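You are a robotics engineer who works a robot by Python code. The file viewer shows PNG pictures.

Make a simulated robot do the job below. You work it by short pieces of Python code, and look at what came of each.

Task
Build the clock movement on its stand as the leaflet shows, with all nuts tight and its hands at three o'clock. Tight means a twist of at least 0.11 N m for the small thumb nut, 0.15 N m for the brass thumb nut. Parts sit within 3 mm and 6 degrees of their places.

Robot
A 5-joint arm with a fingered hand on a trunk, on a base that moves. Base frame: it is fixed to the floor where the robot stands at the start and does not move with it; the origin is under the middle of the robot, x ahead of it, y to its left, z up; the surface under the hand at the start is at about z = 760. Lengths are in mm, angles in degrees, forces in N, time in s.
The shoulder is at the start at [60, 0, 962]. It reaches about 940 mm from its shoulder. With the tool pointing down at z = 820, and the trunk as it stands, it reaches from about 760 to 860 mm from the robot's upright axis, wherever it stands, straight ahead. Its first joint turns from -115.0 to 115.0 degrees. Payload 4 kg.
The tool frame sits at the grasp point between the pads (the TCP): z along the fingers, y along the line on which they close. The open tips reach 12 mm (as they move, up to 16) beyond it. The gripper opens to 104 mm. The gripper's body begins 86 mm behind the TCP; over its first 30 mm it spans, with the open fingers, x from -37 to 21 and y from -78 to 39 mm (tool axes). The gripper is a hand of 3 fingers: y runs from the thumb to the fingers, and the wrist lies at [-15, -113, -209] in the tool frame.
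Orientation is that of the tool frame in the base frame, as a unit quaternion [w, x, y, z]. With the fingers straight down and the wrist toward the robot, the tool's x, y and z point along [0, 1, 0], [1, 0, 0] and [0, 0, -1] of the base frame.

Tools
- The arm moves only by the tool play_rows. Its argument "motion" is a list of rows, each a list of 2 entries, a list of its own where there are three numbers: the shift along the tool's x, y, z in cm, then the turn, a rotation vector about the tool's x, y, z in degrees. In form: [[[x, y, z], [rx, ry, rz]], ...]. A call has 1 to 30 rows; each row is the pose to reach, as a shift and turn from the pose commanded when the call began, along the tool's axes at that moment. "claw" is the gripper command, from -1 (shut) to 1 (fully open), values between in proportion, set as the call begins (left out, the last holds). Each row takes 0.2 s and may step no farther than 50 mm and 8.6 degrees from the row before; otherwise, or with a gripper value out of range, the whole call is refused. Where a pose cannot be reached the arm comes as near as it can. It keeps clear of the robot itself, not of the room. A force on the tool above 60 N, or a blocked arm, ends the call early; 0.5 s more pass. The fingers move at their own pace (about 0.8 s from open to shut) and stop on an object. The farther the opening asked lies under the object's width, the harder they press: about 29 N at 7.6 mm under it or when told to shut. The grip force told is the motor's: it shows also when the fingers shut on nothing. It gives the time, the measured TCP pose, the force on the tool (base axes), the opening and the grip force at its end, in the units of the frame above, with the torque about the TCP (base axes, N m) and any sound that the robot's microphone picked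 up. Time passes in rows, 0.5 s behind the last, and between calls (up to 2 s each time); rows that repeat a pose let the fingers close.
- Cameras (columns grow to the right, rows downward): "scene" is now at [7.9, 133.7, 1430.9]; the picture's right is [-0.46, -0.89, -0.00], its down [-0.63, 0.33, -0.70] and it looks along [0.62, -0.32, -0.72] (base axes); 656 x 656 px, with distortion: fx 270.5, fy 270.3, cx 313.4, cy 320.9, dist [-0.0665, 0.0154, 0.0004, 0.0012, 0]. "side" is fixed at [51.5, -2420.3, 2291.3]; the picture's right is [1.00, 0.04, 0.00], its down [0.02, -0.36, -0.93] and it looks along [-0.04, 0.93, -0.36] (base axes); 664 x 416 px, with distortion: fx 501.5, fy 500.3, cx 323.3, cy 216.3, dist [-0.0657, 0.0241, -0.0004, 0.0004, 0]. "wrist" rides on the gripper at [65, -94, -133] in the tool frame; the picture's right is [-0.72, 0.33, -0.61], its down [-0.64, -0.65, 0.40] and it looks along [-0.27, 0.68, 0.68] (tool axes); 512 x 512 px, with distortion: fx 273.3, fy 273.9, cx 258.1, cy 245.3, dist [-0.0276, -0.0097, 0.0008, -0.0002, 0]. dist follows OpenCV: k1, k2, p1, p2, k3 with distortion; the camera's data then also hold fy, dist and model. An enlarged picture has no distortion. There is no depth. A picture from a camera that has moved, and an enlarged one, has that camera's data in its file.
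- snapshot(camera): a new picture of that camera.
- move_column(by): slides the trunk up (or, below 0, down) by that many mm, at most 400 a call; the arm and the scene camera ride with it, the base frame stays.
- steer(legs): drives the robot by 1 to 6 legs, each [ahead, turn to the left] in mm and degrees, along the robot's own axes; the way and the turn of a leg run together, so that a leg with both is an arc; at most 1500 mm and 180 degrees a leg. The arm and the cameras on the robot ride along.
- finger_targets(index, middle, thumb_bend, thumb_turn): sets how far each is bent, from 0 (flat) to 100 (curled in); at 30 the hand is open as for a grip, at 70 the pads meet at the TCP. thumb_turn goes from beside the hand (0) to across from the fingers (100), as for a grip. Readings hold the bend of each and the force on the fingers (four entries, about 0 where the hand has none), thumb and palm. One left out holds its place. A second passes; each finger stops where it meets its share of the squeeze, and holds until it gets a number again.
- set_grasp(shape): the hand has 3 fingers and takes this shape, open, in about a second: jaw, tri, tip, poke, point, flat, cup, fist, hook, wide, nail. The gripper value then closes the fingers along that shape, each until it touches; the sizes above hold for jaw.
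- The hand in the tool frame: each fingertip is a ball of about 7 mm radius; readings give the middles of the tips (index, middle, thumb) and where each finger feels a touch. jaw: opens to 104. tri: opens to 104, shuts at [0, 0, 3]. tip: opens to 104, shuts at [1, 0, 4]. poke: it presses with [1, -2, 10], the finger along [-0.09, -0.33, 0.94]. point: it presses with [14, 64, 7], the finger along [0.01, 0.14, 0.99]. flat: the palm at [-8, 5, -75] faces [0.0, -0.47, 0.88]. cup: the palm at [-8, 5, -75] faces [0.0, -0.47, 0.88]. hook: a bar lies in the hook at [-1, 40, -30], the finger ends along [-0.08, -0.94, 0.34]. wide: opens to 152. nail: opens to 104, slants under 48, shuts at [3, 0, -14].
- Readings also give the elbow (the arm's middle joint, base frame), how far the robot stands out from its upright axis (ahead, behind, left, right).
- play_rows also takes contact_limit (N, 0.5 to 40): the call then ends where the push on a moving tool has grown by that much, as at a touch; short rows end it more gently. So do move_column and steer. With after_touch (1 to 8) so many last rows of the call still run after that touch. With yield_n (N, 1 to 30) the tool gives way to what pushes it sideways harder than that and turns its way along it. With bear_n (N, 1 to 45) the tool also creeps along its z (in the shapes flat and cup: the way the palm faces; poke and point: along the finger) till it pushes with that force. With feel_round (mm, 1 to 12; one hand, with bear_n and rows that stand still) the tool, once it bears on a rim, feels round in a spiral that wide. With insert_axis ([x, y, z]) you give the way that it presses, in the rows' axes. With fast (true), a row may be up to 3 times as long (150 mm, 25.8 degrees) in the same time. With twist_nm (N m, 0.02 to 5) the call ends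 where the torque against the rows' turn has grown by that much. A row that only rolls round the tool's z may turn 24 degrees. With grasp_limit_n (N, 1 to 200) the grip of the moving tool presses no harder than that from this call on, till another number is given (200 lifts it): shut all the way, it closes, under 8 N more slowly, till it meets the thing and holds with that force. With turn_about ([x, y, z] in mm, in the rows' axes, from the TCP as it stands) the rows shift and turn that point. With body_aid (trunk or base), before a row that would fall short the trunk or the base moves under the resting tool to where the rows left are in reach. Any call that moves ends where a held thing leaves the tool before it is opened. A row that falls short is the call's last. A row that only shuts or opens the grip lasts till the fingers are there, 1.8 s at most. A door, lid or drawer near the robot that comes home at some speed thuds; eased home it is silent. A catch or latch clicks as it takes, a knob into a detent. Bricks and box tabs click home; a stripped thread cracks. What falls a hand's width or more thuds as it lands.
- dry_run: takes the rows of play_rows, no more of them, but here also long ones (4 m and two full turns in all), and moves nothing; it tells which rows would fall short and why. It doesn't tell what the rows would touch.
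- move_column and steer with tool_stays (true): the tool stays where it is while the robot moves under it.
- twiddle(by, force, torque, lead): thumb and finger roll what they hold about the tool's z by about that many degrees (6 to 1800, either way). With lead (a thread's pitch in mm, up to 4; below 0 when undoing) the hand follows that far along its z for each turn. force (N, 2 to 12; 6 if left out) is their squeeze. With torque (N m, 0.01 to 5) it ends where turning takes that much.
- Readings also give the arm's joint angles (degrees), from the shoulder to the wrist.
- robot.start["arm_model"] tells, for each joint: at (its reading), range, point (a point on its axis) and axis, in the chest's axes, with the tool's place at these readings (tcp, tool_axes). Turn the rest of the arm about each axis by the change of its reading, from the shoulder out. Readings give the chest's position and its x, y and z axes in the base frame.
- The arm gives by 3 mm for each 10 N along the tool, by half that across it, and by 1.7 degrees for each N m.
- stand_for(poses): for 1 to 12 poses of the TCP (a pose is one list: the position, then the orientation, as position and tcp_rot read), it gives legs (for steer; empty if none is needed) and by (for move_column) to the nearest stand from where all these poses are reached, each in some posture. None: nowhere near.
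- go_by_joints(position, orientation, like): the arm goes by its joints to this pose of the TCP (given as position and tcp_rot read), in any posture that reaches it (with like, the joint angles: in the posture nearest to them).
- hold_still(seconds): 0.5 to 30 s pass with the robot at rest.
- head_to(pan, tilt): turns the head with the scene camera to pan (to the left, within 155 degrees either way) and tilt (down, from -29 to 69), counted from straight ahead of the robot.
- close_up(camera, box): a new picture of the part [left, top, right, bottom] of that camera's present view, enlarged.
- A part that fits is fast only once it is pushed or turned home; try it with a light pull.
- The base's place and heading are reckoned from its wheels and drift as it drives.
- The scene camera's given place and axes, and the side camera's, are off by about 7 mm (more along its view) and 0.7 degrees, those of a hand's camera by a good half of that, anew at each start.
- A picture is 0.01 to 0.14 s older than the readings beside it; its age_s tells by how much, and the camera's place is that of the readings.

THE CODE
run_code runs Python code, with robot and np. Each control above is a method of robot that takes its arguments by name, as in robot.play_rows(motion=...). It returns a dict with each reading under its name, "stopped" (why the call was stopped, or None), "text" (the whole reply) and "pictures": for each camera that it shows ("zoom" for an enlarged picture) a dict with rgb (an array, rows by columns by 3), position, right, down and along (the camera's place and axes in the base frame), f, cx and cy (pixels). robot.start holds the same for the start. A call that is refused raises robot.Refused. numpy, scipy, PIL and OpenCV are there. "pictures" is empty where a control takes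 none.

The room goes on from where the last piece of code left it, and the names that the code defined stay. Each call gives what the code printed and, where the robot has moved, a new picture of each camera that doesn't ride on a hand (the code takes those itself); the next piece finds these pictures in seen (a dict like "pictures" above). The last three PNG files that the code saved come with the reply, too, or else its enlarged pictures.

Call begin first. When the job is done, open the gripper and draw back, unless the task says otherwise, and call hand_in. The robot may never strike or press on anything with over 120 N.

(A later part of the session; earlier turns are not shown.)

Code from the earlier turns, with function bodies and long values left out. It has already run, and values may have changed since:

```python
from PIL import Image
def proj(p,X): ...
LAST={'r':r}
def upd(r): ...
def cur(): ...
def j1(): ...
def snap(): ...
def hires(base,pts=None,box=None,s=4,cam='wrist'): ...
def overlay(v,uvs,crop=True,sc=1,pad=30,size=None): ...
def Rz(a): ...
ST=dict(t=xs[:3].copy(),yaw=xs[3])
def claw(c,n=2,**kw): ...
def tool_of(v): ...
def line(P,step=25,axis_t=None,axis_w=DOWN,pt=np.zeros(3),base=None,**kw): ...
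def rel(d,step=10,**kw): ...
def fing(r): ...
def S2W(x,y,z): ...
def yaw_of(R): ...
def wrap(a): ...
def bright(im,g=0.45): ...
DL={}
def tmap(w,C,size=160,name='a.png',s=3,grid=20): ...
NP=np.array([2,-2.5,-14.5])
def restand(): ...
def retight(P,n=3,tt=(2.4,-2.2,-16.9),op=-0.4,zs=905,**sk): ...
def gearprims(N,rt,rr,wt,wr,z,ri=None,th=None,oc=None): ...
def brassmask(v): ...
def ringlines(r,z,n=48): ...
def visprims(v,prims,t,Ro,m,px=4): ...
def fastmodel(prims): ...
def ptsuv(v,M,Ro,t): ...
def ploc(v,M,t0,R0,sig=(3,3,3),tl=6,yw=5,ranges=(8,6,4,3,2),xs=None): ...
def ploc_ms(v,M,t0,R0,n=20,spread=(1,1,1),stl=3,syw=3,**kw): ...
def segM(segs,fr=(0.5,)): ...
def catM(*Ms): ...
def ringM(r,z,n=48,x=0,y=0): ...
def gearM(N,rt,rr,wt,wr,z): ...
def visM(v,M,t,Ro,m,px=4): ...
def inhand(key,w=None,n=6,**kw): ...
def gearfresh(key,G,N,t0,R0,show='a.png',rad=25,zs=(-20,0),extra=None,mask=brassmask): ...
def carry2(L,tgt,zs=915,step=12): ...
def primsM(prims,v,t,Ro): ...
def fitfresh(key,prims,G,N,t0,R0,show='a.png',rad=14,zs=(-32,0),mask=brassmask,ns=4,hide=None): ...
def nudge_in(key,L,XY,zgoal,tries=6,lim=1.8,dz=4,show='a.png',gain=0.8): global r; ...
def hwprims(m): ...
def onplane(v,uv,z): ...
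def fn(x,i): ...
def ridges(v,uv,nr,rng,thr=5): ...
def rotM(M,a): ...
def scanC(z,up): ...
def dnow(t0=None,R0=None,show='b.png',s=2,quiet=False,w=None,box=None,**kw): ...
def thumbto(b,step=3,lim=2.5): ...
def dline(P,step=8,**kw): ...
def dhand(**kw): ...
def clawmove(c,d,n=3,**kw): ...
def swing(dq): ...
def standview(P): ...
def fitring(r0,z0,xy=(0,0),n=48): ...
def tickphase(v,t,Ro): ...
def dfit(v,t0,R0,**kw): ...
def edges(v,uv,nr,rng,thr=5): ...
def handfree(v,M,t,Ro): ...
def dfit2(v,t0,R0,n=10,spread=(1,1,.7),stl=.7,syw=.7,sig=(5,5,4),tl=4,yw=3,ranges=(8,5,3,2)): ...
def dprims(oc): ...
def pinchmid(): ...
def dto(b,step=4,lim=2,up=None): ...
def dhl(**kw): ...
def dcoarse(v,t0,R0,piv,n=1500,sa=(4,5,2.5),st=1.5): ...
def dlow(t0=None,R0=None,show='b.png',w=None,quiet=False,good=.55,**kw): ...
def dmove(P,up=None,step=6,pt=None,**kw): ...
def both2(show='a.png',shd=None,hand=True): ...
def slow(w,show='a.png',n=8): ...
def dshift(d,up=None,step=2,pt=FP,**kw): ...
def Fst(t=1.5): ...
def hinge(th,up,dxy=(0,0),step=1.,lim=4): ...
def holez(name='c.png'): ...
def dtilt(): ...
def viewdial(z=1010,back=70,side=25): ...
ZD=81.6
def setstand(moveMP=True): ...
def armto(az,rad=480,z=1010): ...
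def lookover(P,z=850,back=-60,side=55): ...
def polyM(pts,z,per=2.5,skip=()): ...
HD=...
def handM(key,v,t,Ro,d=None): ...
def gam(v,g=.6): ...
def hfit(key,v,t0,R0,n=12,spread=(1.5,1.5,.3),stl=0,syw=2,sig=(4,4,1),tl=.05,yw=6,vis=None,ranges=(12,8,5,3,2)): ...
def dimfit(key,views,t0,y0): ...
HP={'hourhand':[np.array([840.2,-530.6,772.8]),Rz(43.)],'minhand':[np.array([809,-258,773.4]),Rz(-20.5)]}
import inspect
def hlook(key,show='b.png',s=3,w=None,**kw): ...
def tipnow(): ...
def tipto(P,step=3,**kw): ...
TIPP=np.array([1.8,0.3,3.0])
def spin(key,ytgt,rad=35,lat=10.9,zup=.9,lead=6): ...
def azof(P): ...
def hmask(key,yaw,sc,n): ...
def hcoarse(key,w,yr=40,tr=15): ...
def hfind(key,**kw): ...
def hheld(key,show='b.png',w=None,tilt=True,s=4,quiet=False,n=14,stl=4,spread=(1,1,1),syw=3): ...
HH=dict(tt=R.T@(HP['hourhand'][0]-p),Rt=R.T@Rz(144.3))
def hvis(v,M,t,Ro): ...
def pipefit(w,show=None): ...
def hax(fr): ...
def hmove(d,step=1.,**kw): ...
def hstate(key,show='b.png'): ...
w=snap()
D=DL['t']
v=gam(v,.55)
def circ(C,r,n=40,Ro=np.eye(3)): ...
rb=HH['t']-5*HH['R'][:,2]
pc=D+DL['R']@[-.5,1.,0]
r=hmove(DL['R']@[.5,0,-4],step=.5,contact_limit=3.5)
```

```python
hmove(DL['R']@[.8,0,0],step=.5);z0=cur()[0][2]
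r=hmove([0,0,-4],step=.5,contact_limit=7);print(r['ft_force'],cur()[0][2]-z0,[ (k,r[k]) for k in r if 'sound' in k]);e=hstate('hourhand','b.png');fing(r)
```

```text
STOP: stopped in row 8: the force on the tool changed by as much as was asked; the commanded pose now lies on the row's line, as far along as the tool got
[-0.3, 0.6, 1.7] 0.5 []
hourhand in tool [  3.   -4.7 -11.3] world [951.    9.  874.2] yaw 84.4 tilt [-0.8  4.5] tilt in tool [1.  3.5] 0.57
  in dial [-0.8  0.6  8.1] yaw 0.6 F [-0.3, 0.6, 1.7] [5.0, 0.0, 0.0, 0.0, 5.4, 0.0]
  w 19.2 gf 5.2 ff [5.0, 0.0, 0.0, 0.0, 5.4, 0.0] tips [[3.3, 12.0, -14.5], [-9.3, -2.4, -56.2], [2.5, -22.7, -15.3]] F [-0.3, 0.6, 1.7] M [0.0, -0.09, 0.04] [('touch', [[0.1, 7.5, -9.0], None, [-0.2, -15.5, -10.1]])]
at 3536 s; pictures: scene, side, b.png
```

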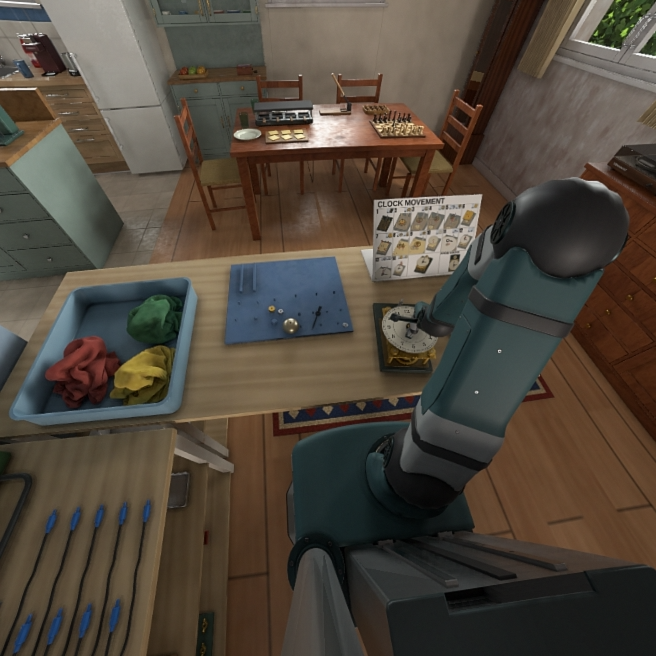

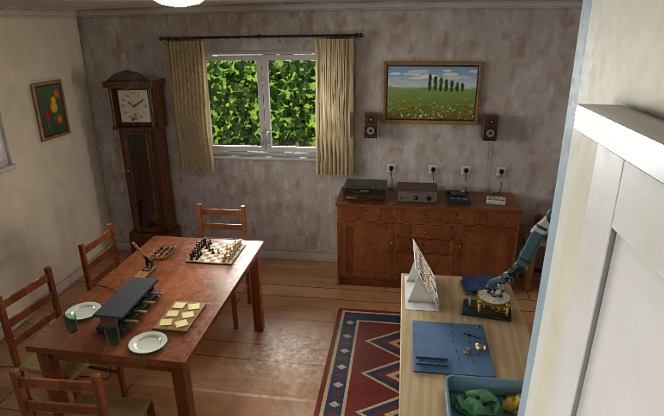

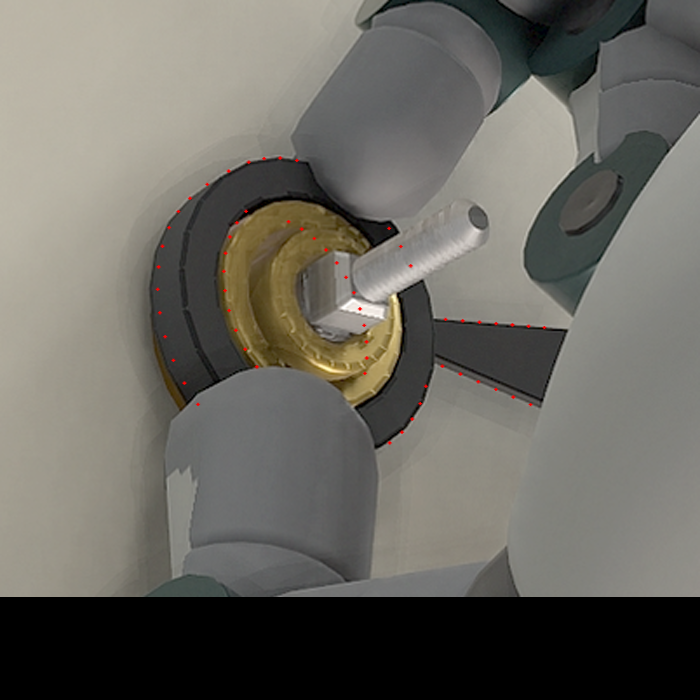

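```python
hmove([0,0,-.6],step=.3)
r=claw(-.28,5,grasp_limit_n=200);fing(r)
r=rel([0,0,40],step=5,contact_limit=3)
def dialcheck(keys=('hourhand',),z=935,back=30,side=-20,move=True):
    if move:
        d=ST['t'][:2]-j1()[:2];d/=np.linalg.norm(d);n=np.array([d[1],-d[0]]);line([*(ST['t'][:2]+back*d+side*n),z],step=12)
    w=snap();dnow(S2W(0,0,ZD),Rz(ST['yaw']),w=w,show=None,n=20,spread=(2,2,1),stl=.3,syw=1,tl=1,sig=(10,10,3),ranges=(9,5,3,2))
    for k in keys:
        HP[k]=[DL['t']+DL['R']@HS[k][0],DL['R']@Rz(HS[k][1])];hlook(k,w=w,show=k[0]+'.png',s=4,n=20,spread=(1,1,.7),stl=1,tl=4,sig=(3,3,2),syw=2,vis=hvis)
        t,Ro=HP[k];print('   in dial',((t-DL['t'])@DL['R']).round(1),'yaw %.1f'%wrap(yaw_of(Ro)-yaw_of(DL['R'])))
    Image.fromarray(bright(DL['v']['rgb'],.8)).save('a.png');return w
HS={'hourhand':[np.array([-.5,.5,7.4]),0.]}
w=dialcheck(back=10,side=70)
```

```text
w 37.5 gf 0.0 ff [0.0, 0.0, 0.0, 0.1, 0.0, 0.0] tips [[1.4, 25.5, -14.0], [-9.1, -3.3, -48.9], [2.4, -27.0, -15.1]] F [0.0, 0.5, -0.1] M [-0.06, 0.02, 0.01] []
dial [952.7  11.  866.5] yaw 83.9 tilt [0.2 0.1] 0.818 tips [[80.5, 14.3, 82.8], [76.7, -15.9, 117.9], [56.0, -32.1, 84.1]]
hourhand [952.3  10.4 874.8] yaw 83.6 tilt [-0.6  1.6] 0.714
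   in dial [-0.6  0.4  8.3] yaw -0.3
at 3543 s; pictures: scene, side, h.png, a.png
```

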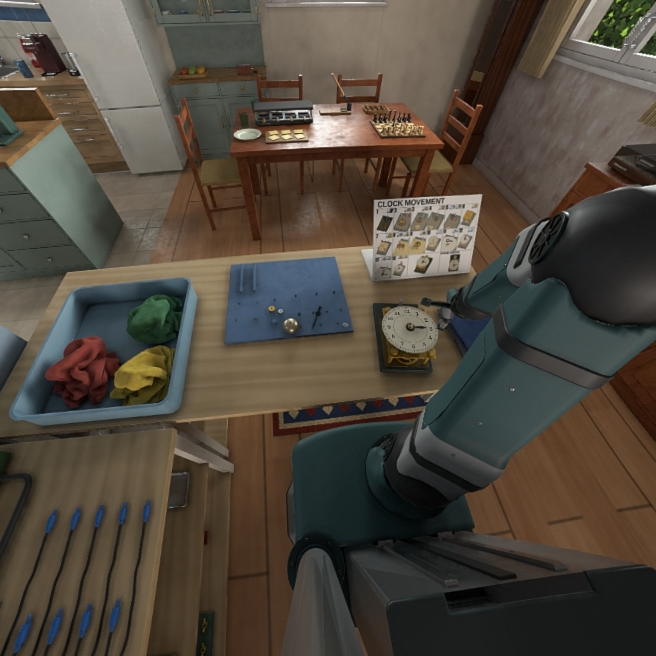

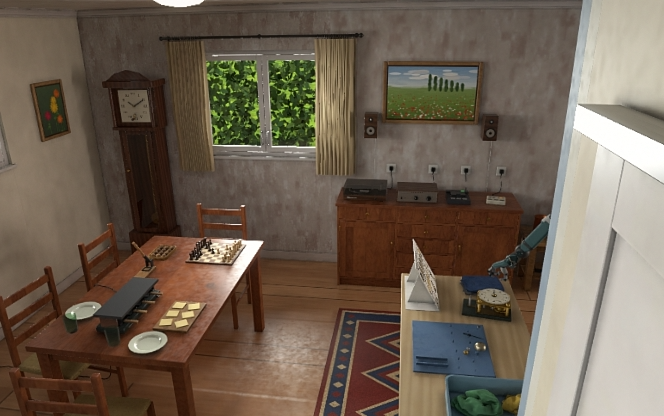

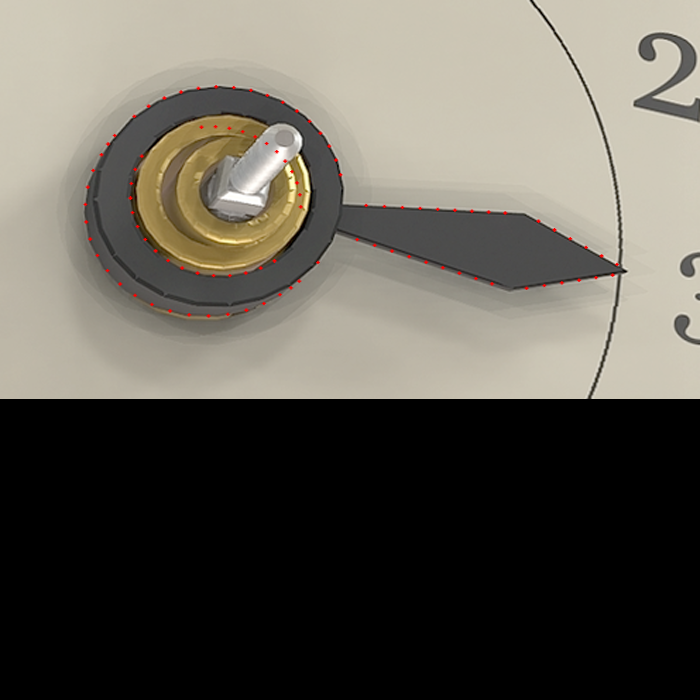

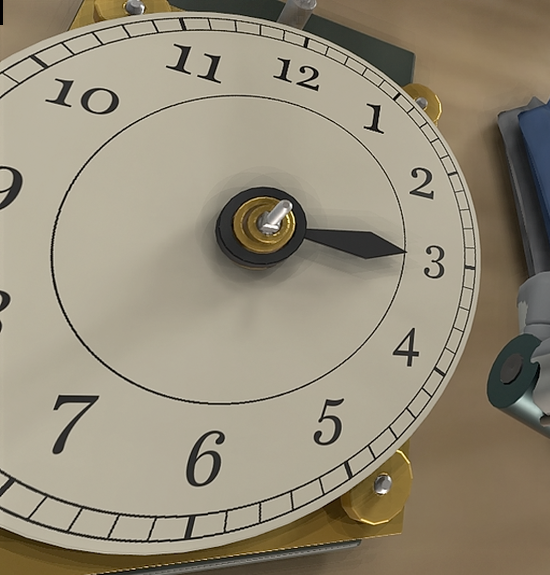

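```python
def arbM(v,t,Ro,s=2.5,zt=0,hs=4.,ch=.6,L=14.5,rt=2.0):
    """t: centre of the square's top"""
    oc=Ro.T@(v['position']-t);sx,sy=np.sign(oc[:2]);Ms=[]
    for cx,cy in[(sx,sy),(sx,-sy),(-sx,sy)]: Ms.append(segM((cx*s,cy*s,-hs+.5),(cx*s,cy*s,-ch-.3),per=.6))
    Ms+= [segM((sx*s,-s+.5,-ch),(sx*s,s-.5,-ch),per=.7),segM((-s+.5,sy*s,-ch),(s-.5,sy*s,-ch),per=.7)]
    return Ms
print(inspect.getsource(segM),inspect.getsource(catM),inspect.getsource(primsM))
D=DL['t'];v=hires(w,[D+[a,b,c] for a in(-9,9) for b in(-9,9) for c in(6,30)],s=6)
def sqw(C,s,z,Ro): return np.array([C+Ro@[a,b,z] for a,b in [(s*np.sign(np.cos(k)) ,s*u) for k in(0,3.14) for u in np.linspace(-1,1,7)]+[(s*u,s*k) for k in(-1,1) for u in np.linspace(-1,1,7)]])
C=D+DL['R']@[.5,.5,0]
Image.fromarray(overlay(gam(v,.7),[proj(v,sqw(C,2.5,13.4,DL['R'])),proj(v,sqw(C,2.5,9.4,DL['R'])),proj(v,circ(C+[0,0,28],1.3,12))],size=1000,pad=40)).save('a.png')
print((DL['R'].T@(w['position']-D)).round(1))
```

```text
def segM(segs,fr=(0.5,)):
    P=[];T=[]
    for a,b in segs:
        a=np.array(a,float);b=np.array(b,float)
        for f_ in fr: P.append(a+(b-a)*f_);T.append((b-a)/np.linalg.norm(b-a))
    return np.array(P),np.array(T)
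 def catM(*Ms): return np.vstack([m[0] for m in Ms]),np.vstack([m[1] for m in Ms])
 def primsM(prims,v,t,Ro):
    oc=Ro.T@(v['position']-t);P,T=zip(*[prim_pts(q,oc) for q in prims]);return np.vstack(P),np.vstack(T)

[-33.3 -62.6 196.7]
at 3543 s; pictures: a.png
```

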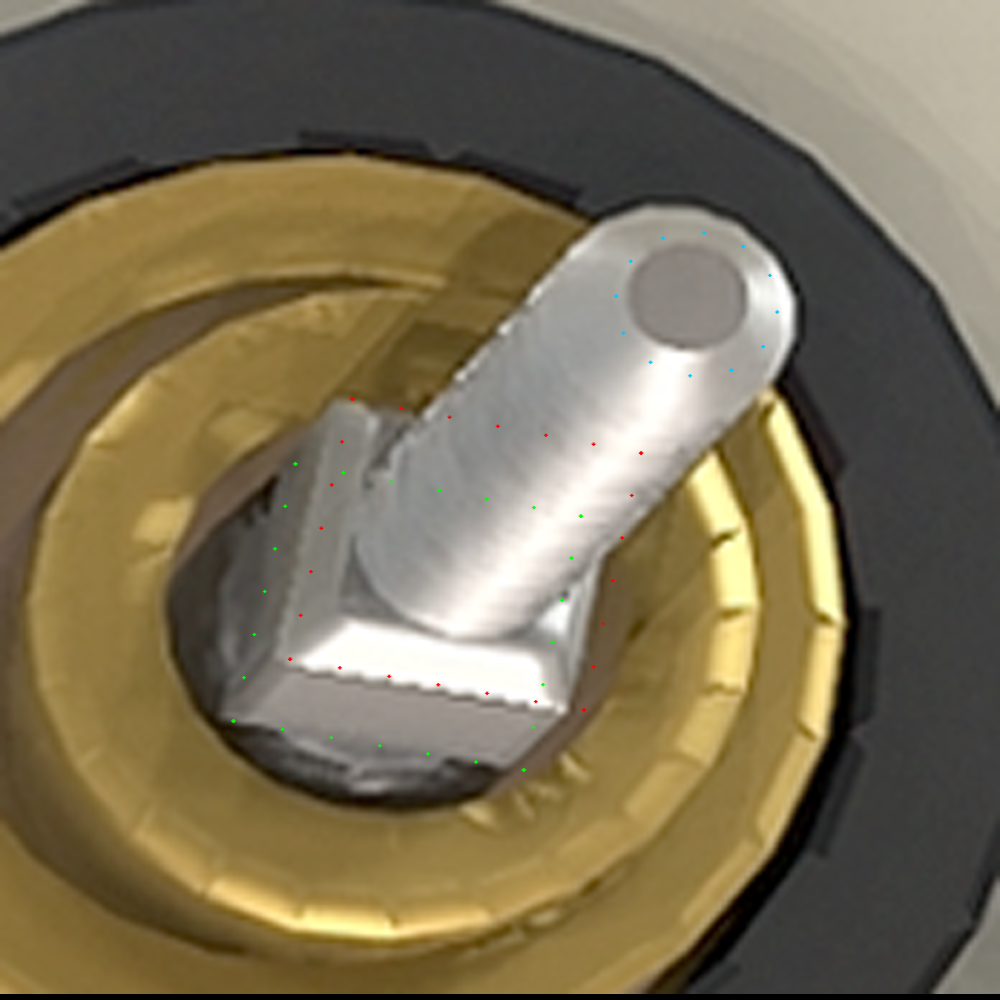

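```python
ARB=np.array([.3,.45])
line([900,-150,935],step=20);lookover(np.array([815,-258,770.]),z=880,back=-40,side=75)
w=snap();tmap(w,[815,-265,768],size=220,name='a.png');hfind('minhand')
Image.fromarray(w['rgb']).resize((900,900)).save('w.png')
```

```text
minhand [ 810.1 -259.7  773.4] yaw -20.9 tilt [-0. -0.] 0.72
at 3548 s; pictures: scene, side, a.png, b.png, w.png
```

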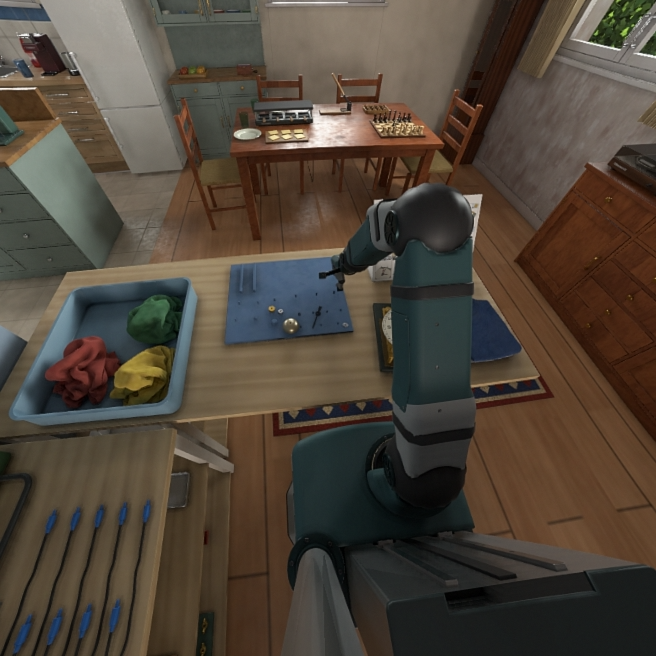

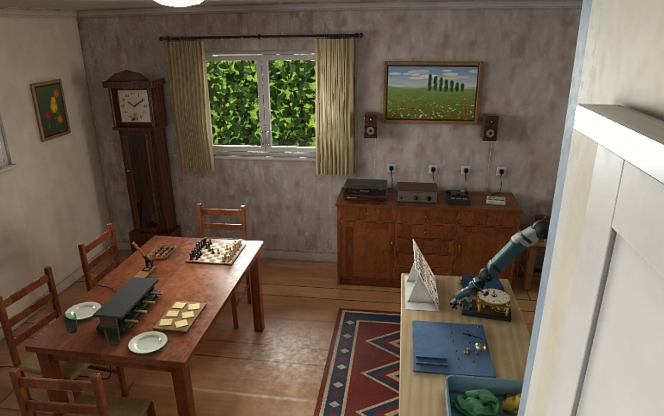

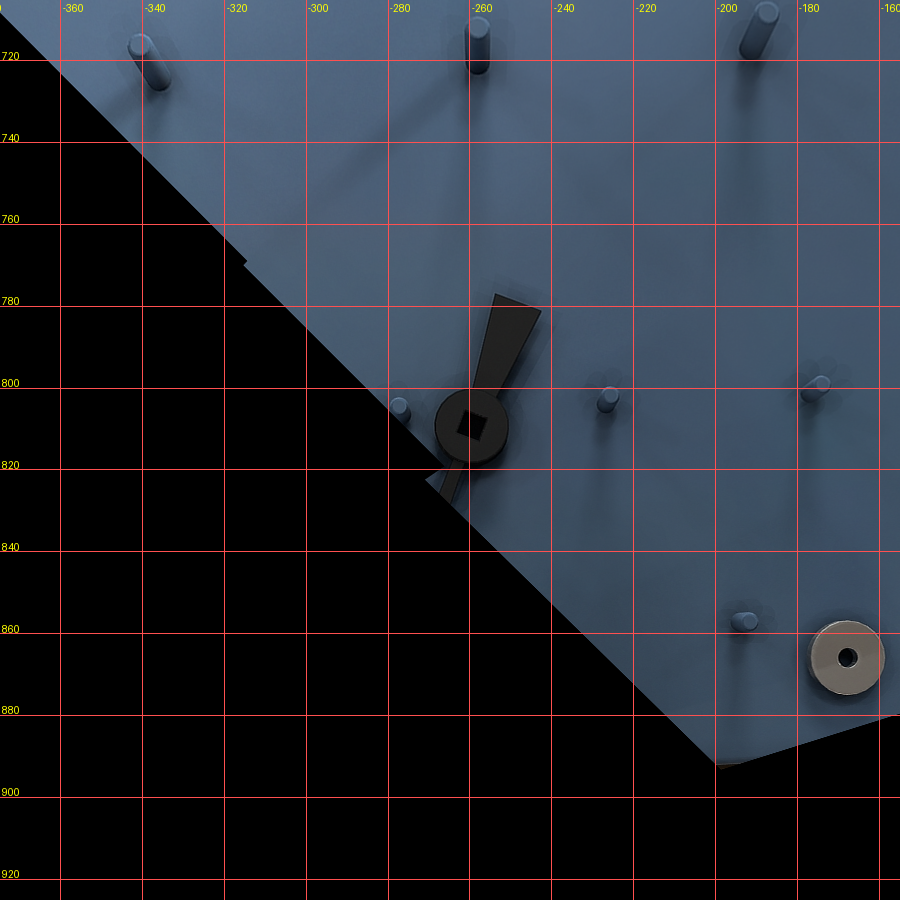

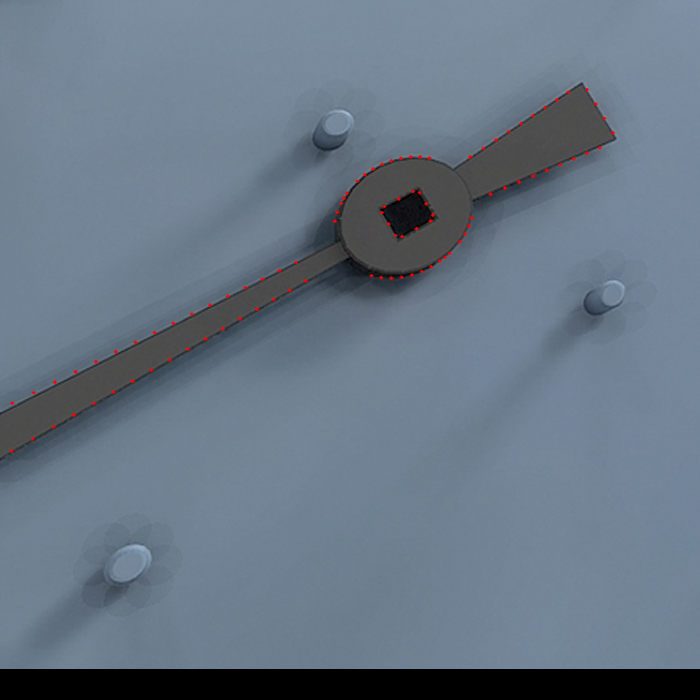

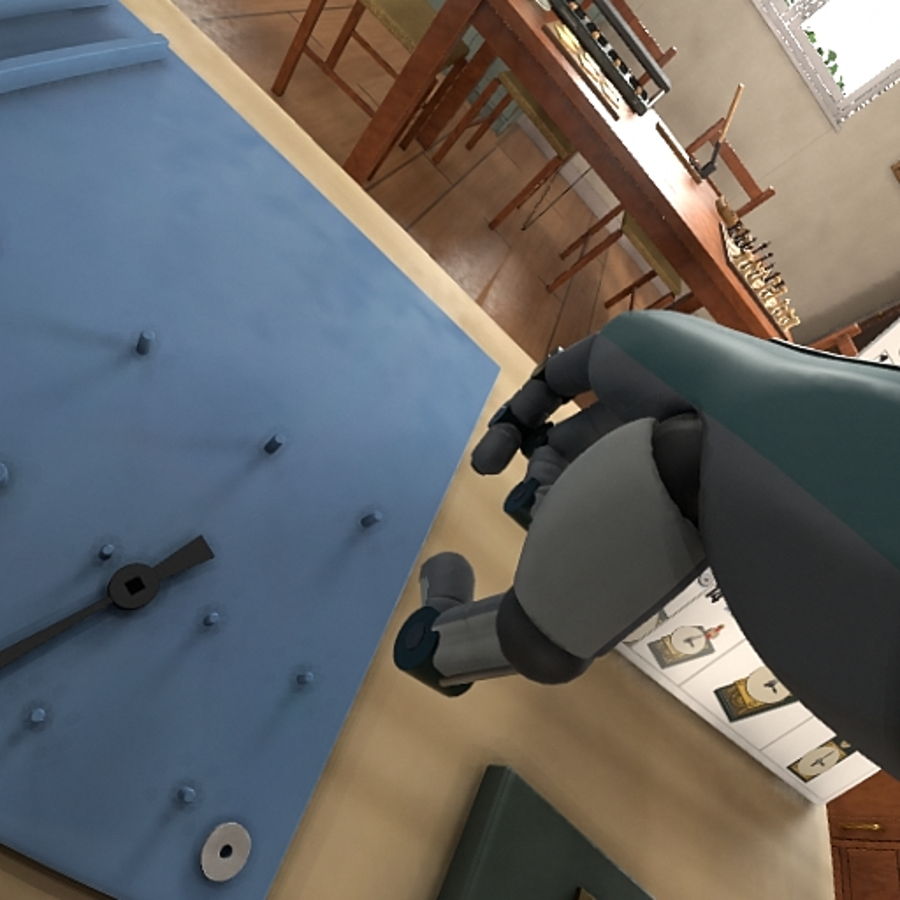

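```python
r=upd(robot.set_grasp(shape='poke'));t=HP['minhand'][0].copy()
line([t[0],t[1],820],pt=TIPP,step=15);line([t[0],t[1],792],pt=TIPP,step=6,contact_limit=3);fing(LAST['r'])
w=snap();hlook('minhand',w=w,s=3,sig=(3,3,.5));t=HP['minhand'][0].copy();p,R=tool_of(w);print('hub in tool',(R.T@(t-p)).round(1))
```

```text
w 0.0 gf 0.2 ff [0.1, 0.0, 0.1, 0.0, 0.0, 0.0] tips [[1.6, 1.0, 2.6], [-9.4, -2.6, -47.0], [5.9, -3.0, -40.3]] F [0.8, 0.3, -0.3] M [-0.03, -0.01, 0.01] []
minhand [ 808.7 -259.5  772.8] yaw -20.5 tilt [-0.  0.] 0.692
hub in tool [-1.7  0.8 24.5]
at 3553 s; pictures: scene, side, b.png
```

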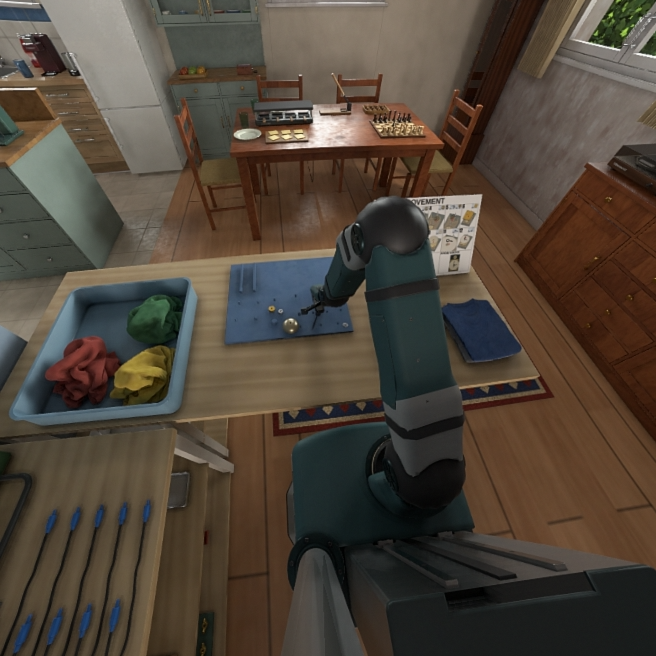

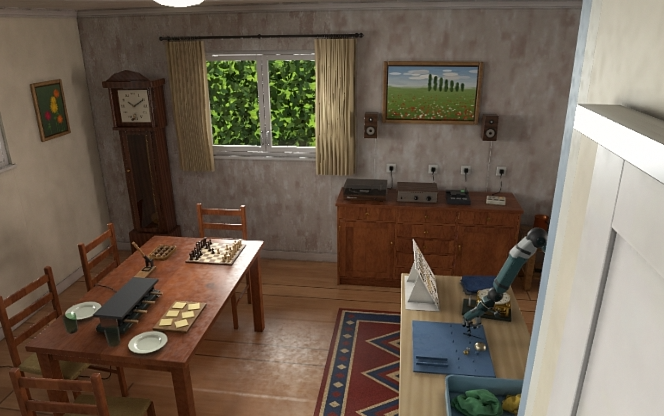

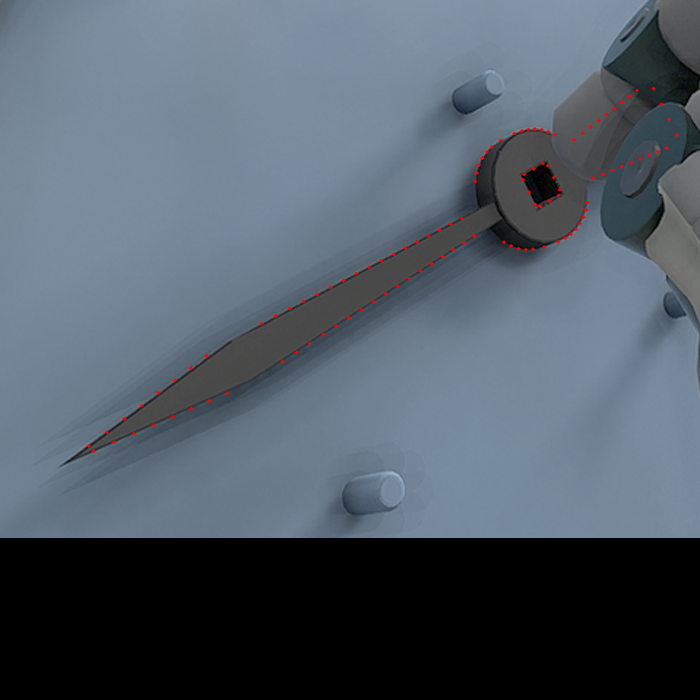

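```python
CP=np.array([1.5,-0.5,10.]);t=HP['minhand'][0].copy()
line([t[0],t[1],779],pt=CP,step=3,contact_limit=2)
r=line([t[0],t[1],770],pt=CP,step=.8,contact_limit=1.5);p,R=cur();P0=p+R@CP;print(P0.round(1));fing(r)
dirn=np.array([np.cos(np.radians(159)),np.sin(np.radians(159)),0])
r=line(P0+dirn*30,pt=CP,step=3,bear_n=2.5);p,R=cur();print((p+R@CP).round(1));fing(r)
HP['minhand'][0]=t+dirn*30;hfind('minhand',yr=20,tr=32)
```

```text
STOP: stopped in row 6: the force on the tool changed by as much as was asked; the commanded pose now lies on the row's line, as far along as the tool got
[ 809.3 -258.7  775.8]
  w 0.0 gf 0.0 ff [0.0, 0.0, 0.1, 0.0, 0.1, 0.1] tips [[1.7, -1.2, 1.7], [-9.4, -2.6, -47.0], [5.9, -3.0, -40.3]] F [0.4, -0.4, 0.1] M [0.0, -0.04, -0.01] []
[ 782.2 -246.5  771.7]
  w 0.0 gf 0.0 ff [2.2, 0.0, 0.0, 0.0, 0.0, 0.0] tips [[2.4, 0.7, 2.9], [-9.4, -2.6, -47.0], [5.9, -3.0, -40.3]] F [1.0, 0.9, 2.2] M [-0.02, 0.03, 0.01] [('touch', [[4.5, 4.5, 12.1], None, None])]
minhand [ 805.4 -257.8  772.8] yaw -20.5 tilt [-0.  0.] 0.546
at 3558 s; pictures: scene, side, b.png
```

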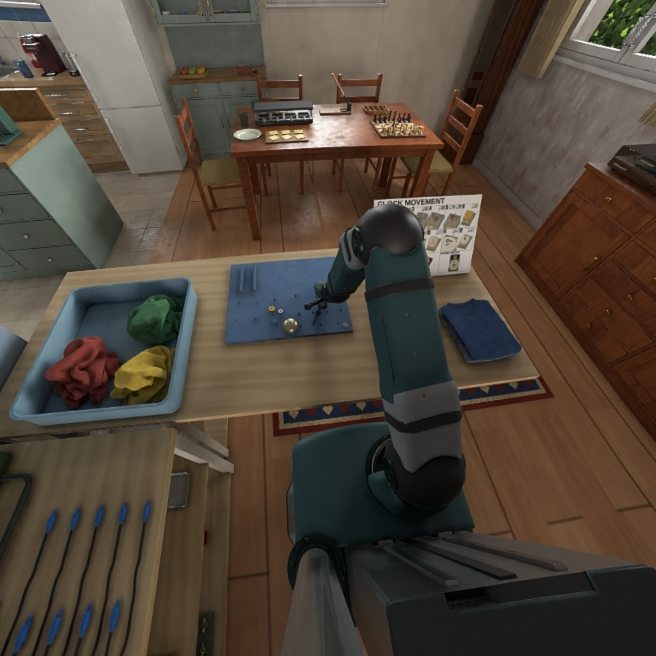

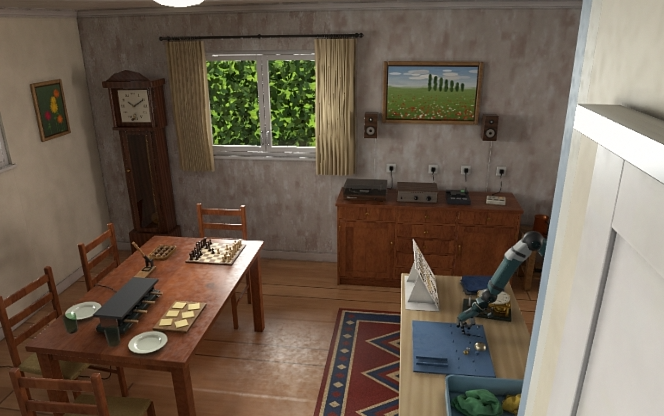

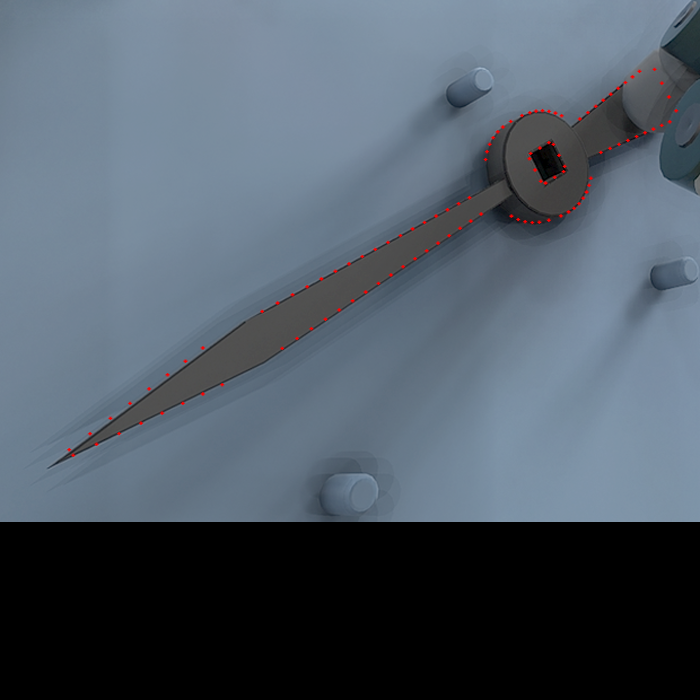

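```python
rel([0,0,6],step=1.5);rel([0,0,25],step=8)
line([815,-240,835],step=12)
hfind('minhand',yr=20)
w=snap();t=HP['minhand'][0];Image.fromarray(bright(hires(w,[t+[a,b,0] for a in(-12,12) for b in(-12,12)],s=6)['rgb'],.45)).resize((700,700)).save('a.png')
print(azof(t))
```

```text
minhand [ 806.8 -257.6  773.4] yaw -22.1 tilt [-0. -0.] 0.878
191.70104023494665
at 3562 s; pictures: scene, side, b.png, a.png
```

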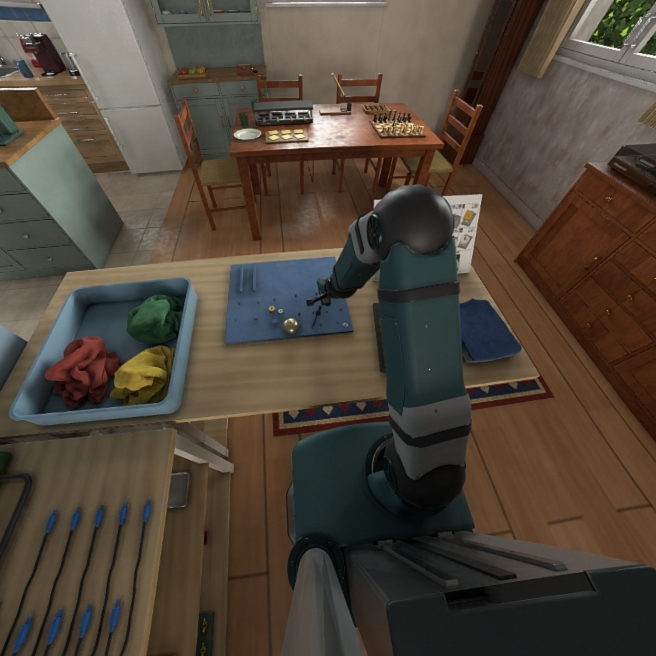

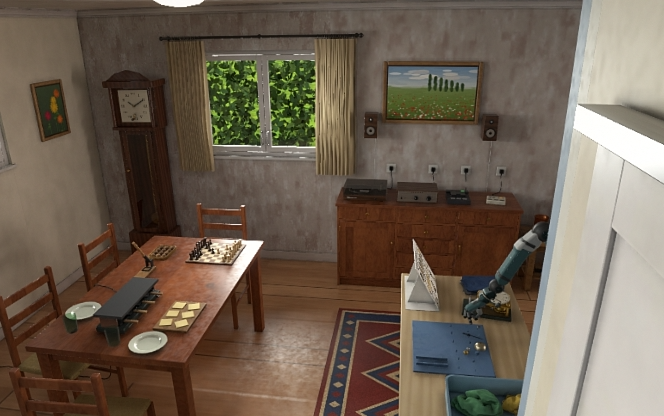

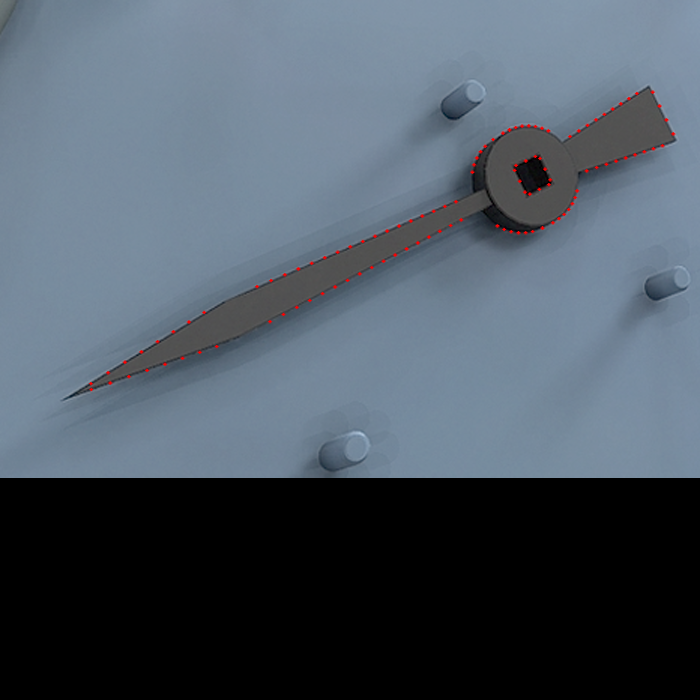

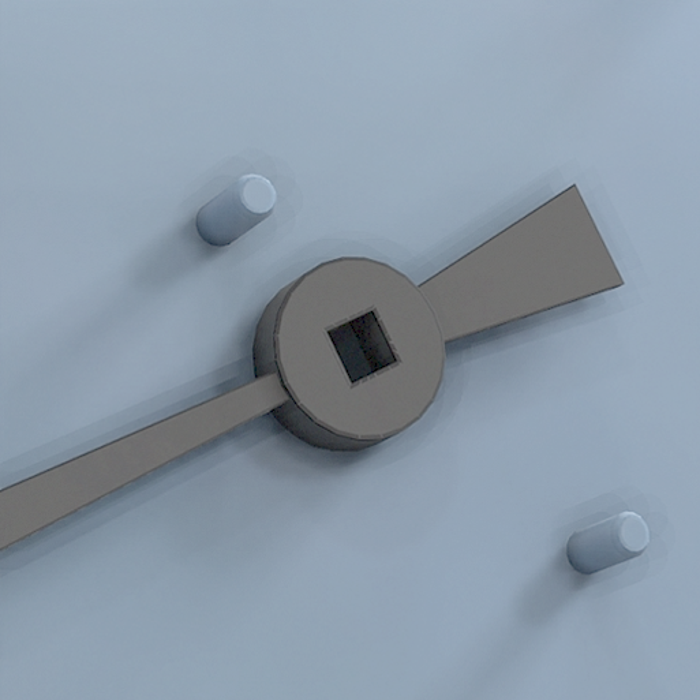

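```python
spin('minhand',-42,rad=32,lat=9.5,lead=5)
line([815,-240,835],step=12)
hfind('minhand',yr=25)
```

```text
STOP: stopped in row 9: the force on the tool changed by as much as was asked; the commanded pose now lies on the row's line, as far along as the tool got
touch z 777.4
F [0.0, 0.5, -0.1]
minhand [ 807.6 -258.7  772.9] yaw -44.1 tilt [-0.  0.] 0.871
at 3571 s; pictures: scene, side, b.png
```

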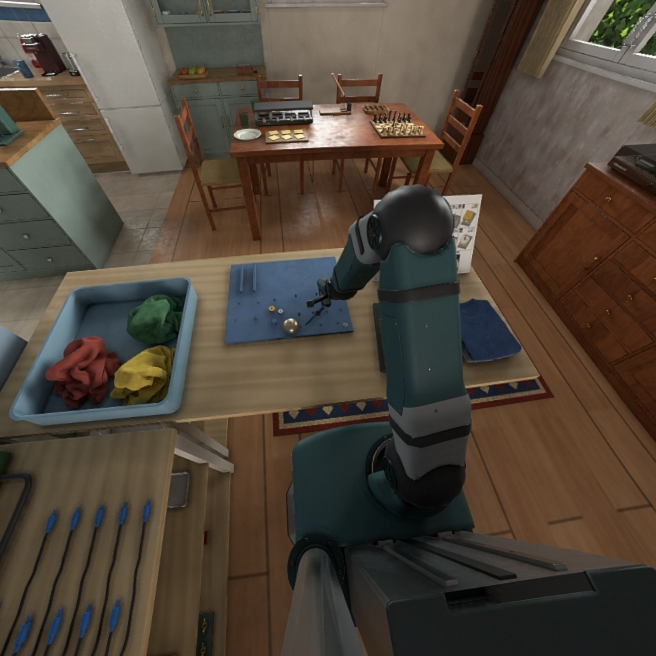

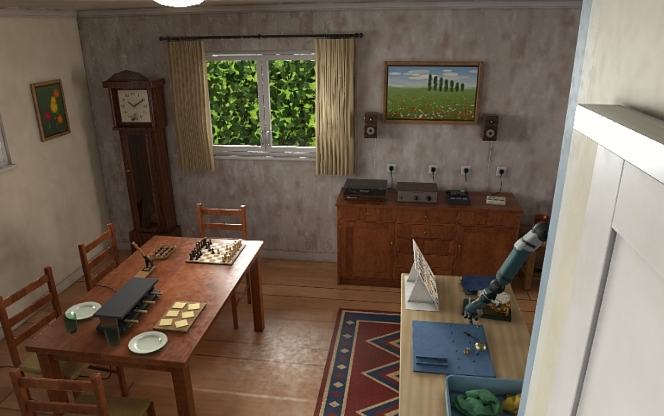

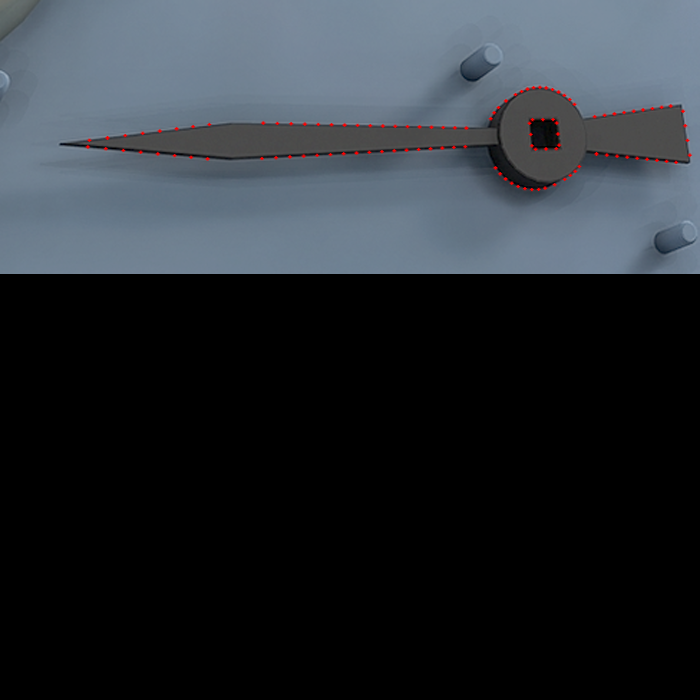

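```python
def hdown(key,op,zm=None):
    t=HP[key][0].copy();h=HD[key]['h']
    r=claw(op/52-1,4,grasp_limit_n=200)
    line([t[0],t[1],t[2]+28],pt=NP,step=12,contact_limit=3);line([t[0],t[1],t[2]+13],pt=NP,step=4,contact_limit=2)
    for i in range(2):
        w=snap();hlook(key,w=w,s=4,vis=hvis,sig=(3,3,.4),show=None);p,R=tool_of(w);e=R.T@(HP[key][0]-p);print('  in tool',e.round(1))
        p,R=cur();P=p+R@np.array([NP[0]+(e[0]-2.6),NP[1]+(e[1]+1.5),NP[2]])
        if i==0: line([P[0],P[1],t[2]+8.5],pt=NP,step=2,contact_limit=2)
    r=line([P[0],P[1],t[2]+7],pt=NP,step=1.5,contact_limit=2)
    r=line([P[0],P[1],t[2]-h+4],pt=NP,step=1.,contact_limit=2);p,R=cur();print('touch NP',(p+R@NP).round(1));fing(r)
    w=snap();y=yaw_of(HP[key][1]);hlook(key,w=w,s=4,vis=hvis,sig=(3,3,.4));p,R=tool_of(w);HH.update(tt=R.T@(HP[key][0]-p),Rt=R.T@HP[key][1]);print('  in tool',HH['tt'].round(1))
t=HP['minhand'][0];line([t[0],t[1],850],step=12);r=upd(robot.set_grasp(shape='nail'))
hdown('minhand',27)
```

```text
minhand [ 807.1 -259.1  772.3] yaw -44.0 tilt [-0.  0.] 0.804
  in tool [ 2.7 -2.7 -2.7]
minhand [ 806.6 -259.1  772.7] yaw -43.9 tilt [-0.  0.] 0.759
  in tool [ 2.4 -2.8 -5.8]
STOP: stopped in row 6: the force on the tool changed by as much as was asked; the commanded pose now lies on the row's line, as far along as the tool got
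touch NP [ 807.6 -258.2  776.3]
  w 27.9 gf 0.0 ff [1.8, 0.0, 0.0, 0.0, 0.1, 0.0] tips [[1.5, 21.2, -13.7], [-9.2, -3.3, -46.5], [1.9, -22.3, -15.3]] F [0.8, -0.3, 1.7] M [-0.03, 0.02, -0.01] [('touch', [[5.3, 17.0, -7.5], None, None])]
minhand [ 807.3 -259.2  772.7] yaw -43.9 tilt [-0.  0.] 0.72
  in tool [  2.8  -1.2 -10.8]
at 3582 s; pictures: scene, side, b.png
```

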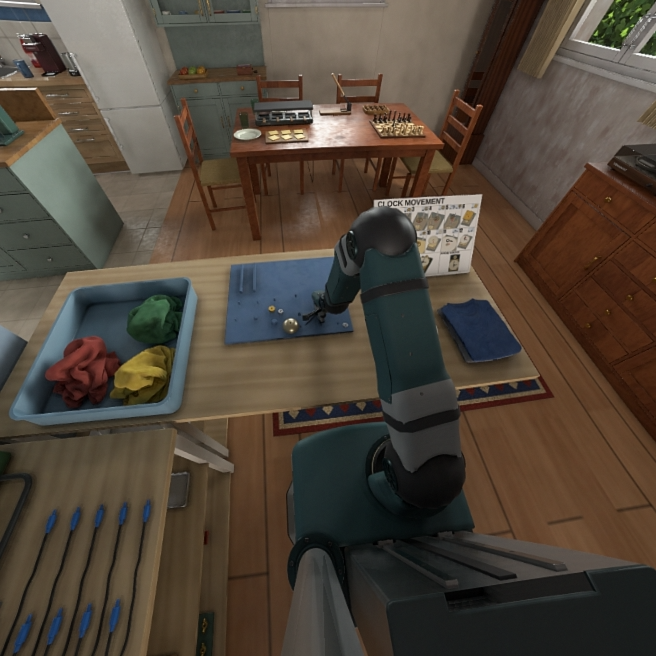

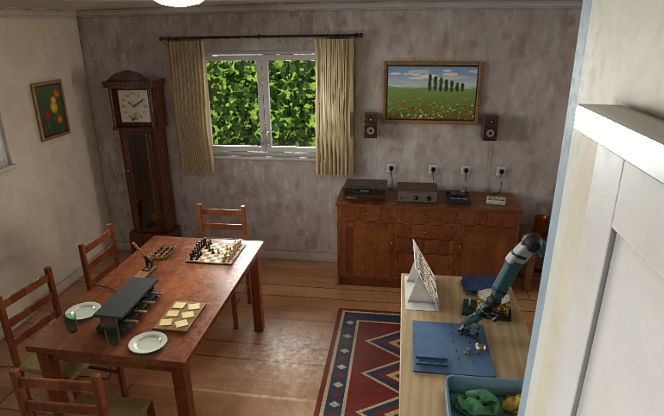

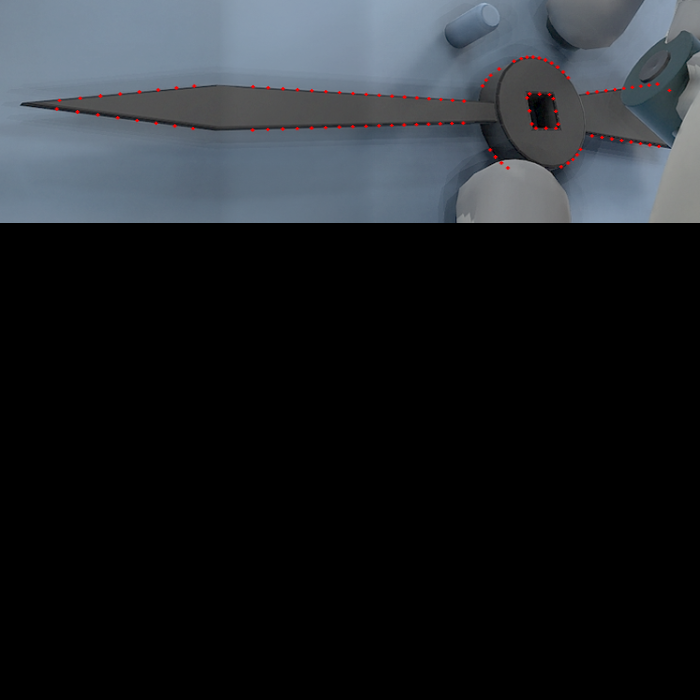

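```python
r=claw(-1,7,grasp_limit_n=5,bear_n=3);fing(r);print(r['position'],r['stopped'])
HH['tt']=HH['tt']+[0,-3,0]
hheld('minhand',show='a.png',spread=(1,2,1),n=20)
r=rel([0,0,7],step=3.5);fing(r);print(r['position'])
hheld('minhand')
```

```text
w 11.8 gf 4.8 ff [5.9, 0.0, 0.0, 0.0, 6.2, 0.0] tips [[2.8, 13.0, -12.5], [-8.2, -3.1, -57.2], [3.3, -16.0, -15.0]] F [-0.4, 1.1, 2.8] M [-0.03, 0.02, 0.03] [('touch', [[3.2, 7.8, -9.1], None, [2.9, -10.0, -11.3]])]
[805.0, -255.8, 762.6] None
minhand in tool [  4.8  -1.6 -11.5] world [ 807.2 -260.5  774.2] yaw -45.1 tilt [-1.5 -0.3] tilt in tool [0.2 1.7] 0.791
  w 11.2 gf 4.9 ff [4.8, 0.0, 0.0, 0.0, 4.6, 0.1] tips [[3.3, 12.9, -12.9], [-8.2, -3.1, -57.2], [3.3, -16.0, -15.0]] F [0.2, -0.1, -0.6] M [0.01, 0.0, 0.02] [('touch', [[3.1, 8.6, -8.6], None, [3.4, -9.5, -8.6]])]
[804.3, -254.6, 769.5]
minhand in tool [  5.5  -2.3 -10.5] world [ 807.8 -260.2  779.4] yaw -44.5 tilt [-4.6 -2. ] tilt in tool [1.4 5. ] 0.758
at 3586 s; pictures: scene, side, a.png, b.png
```

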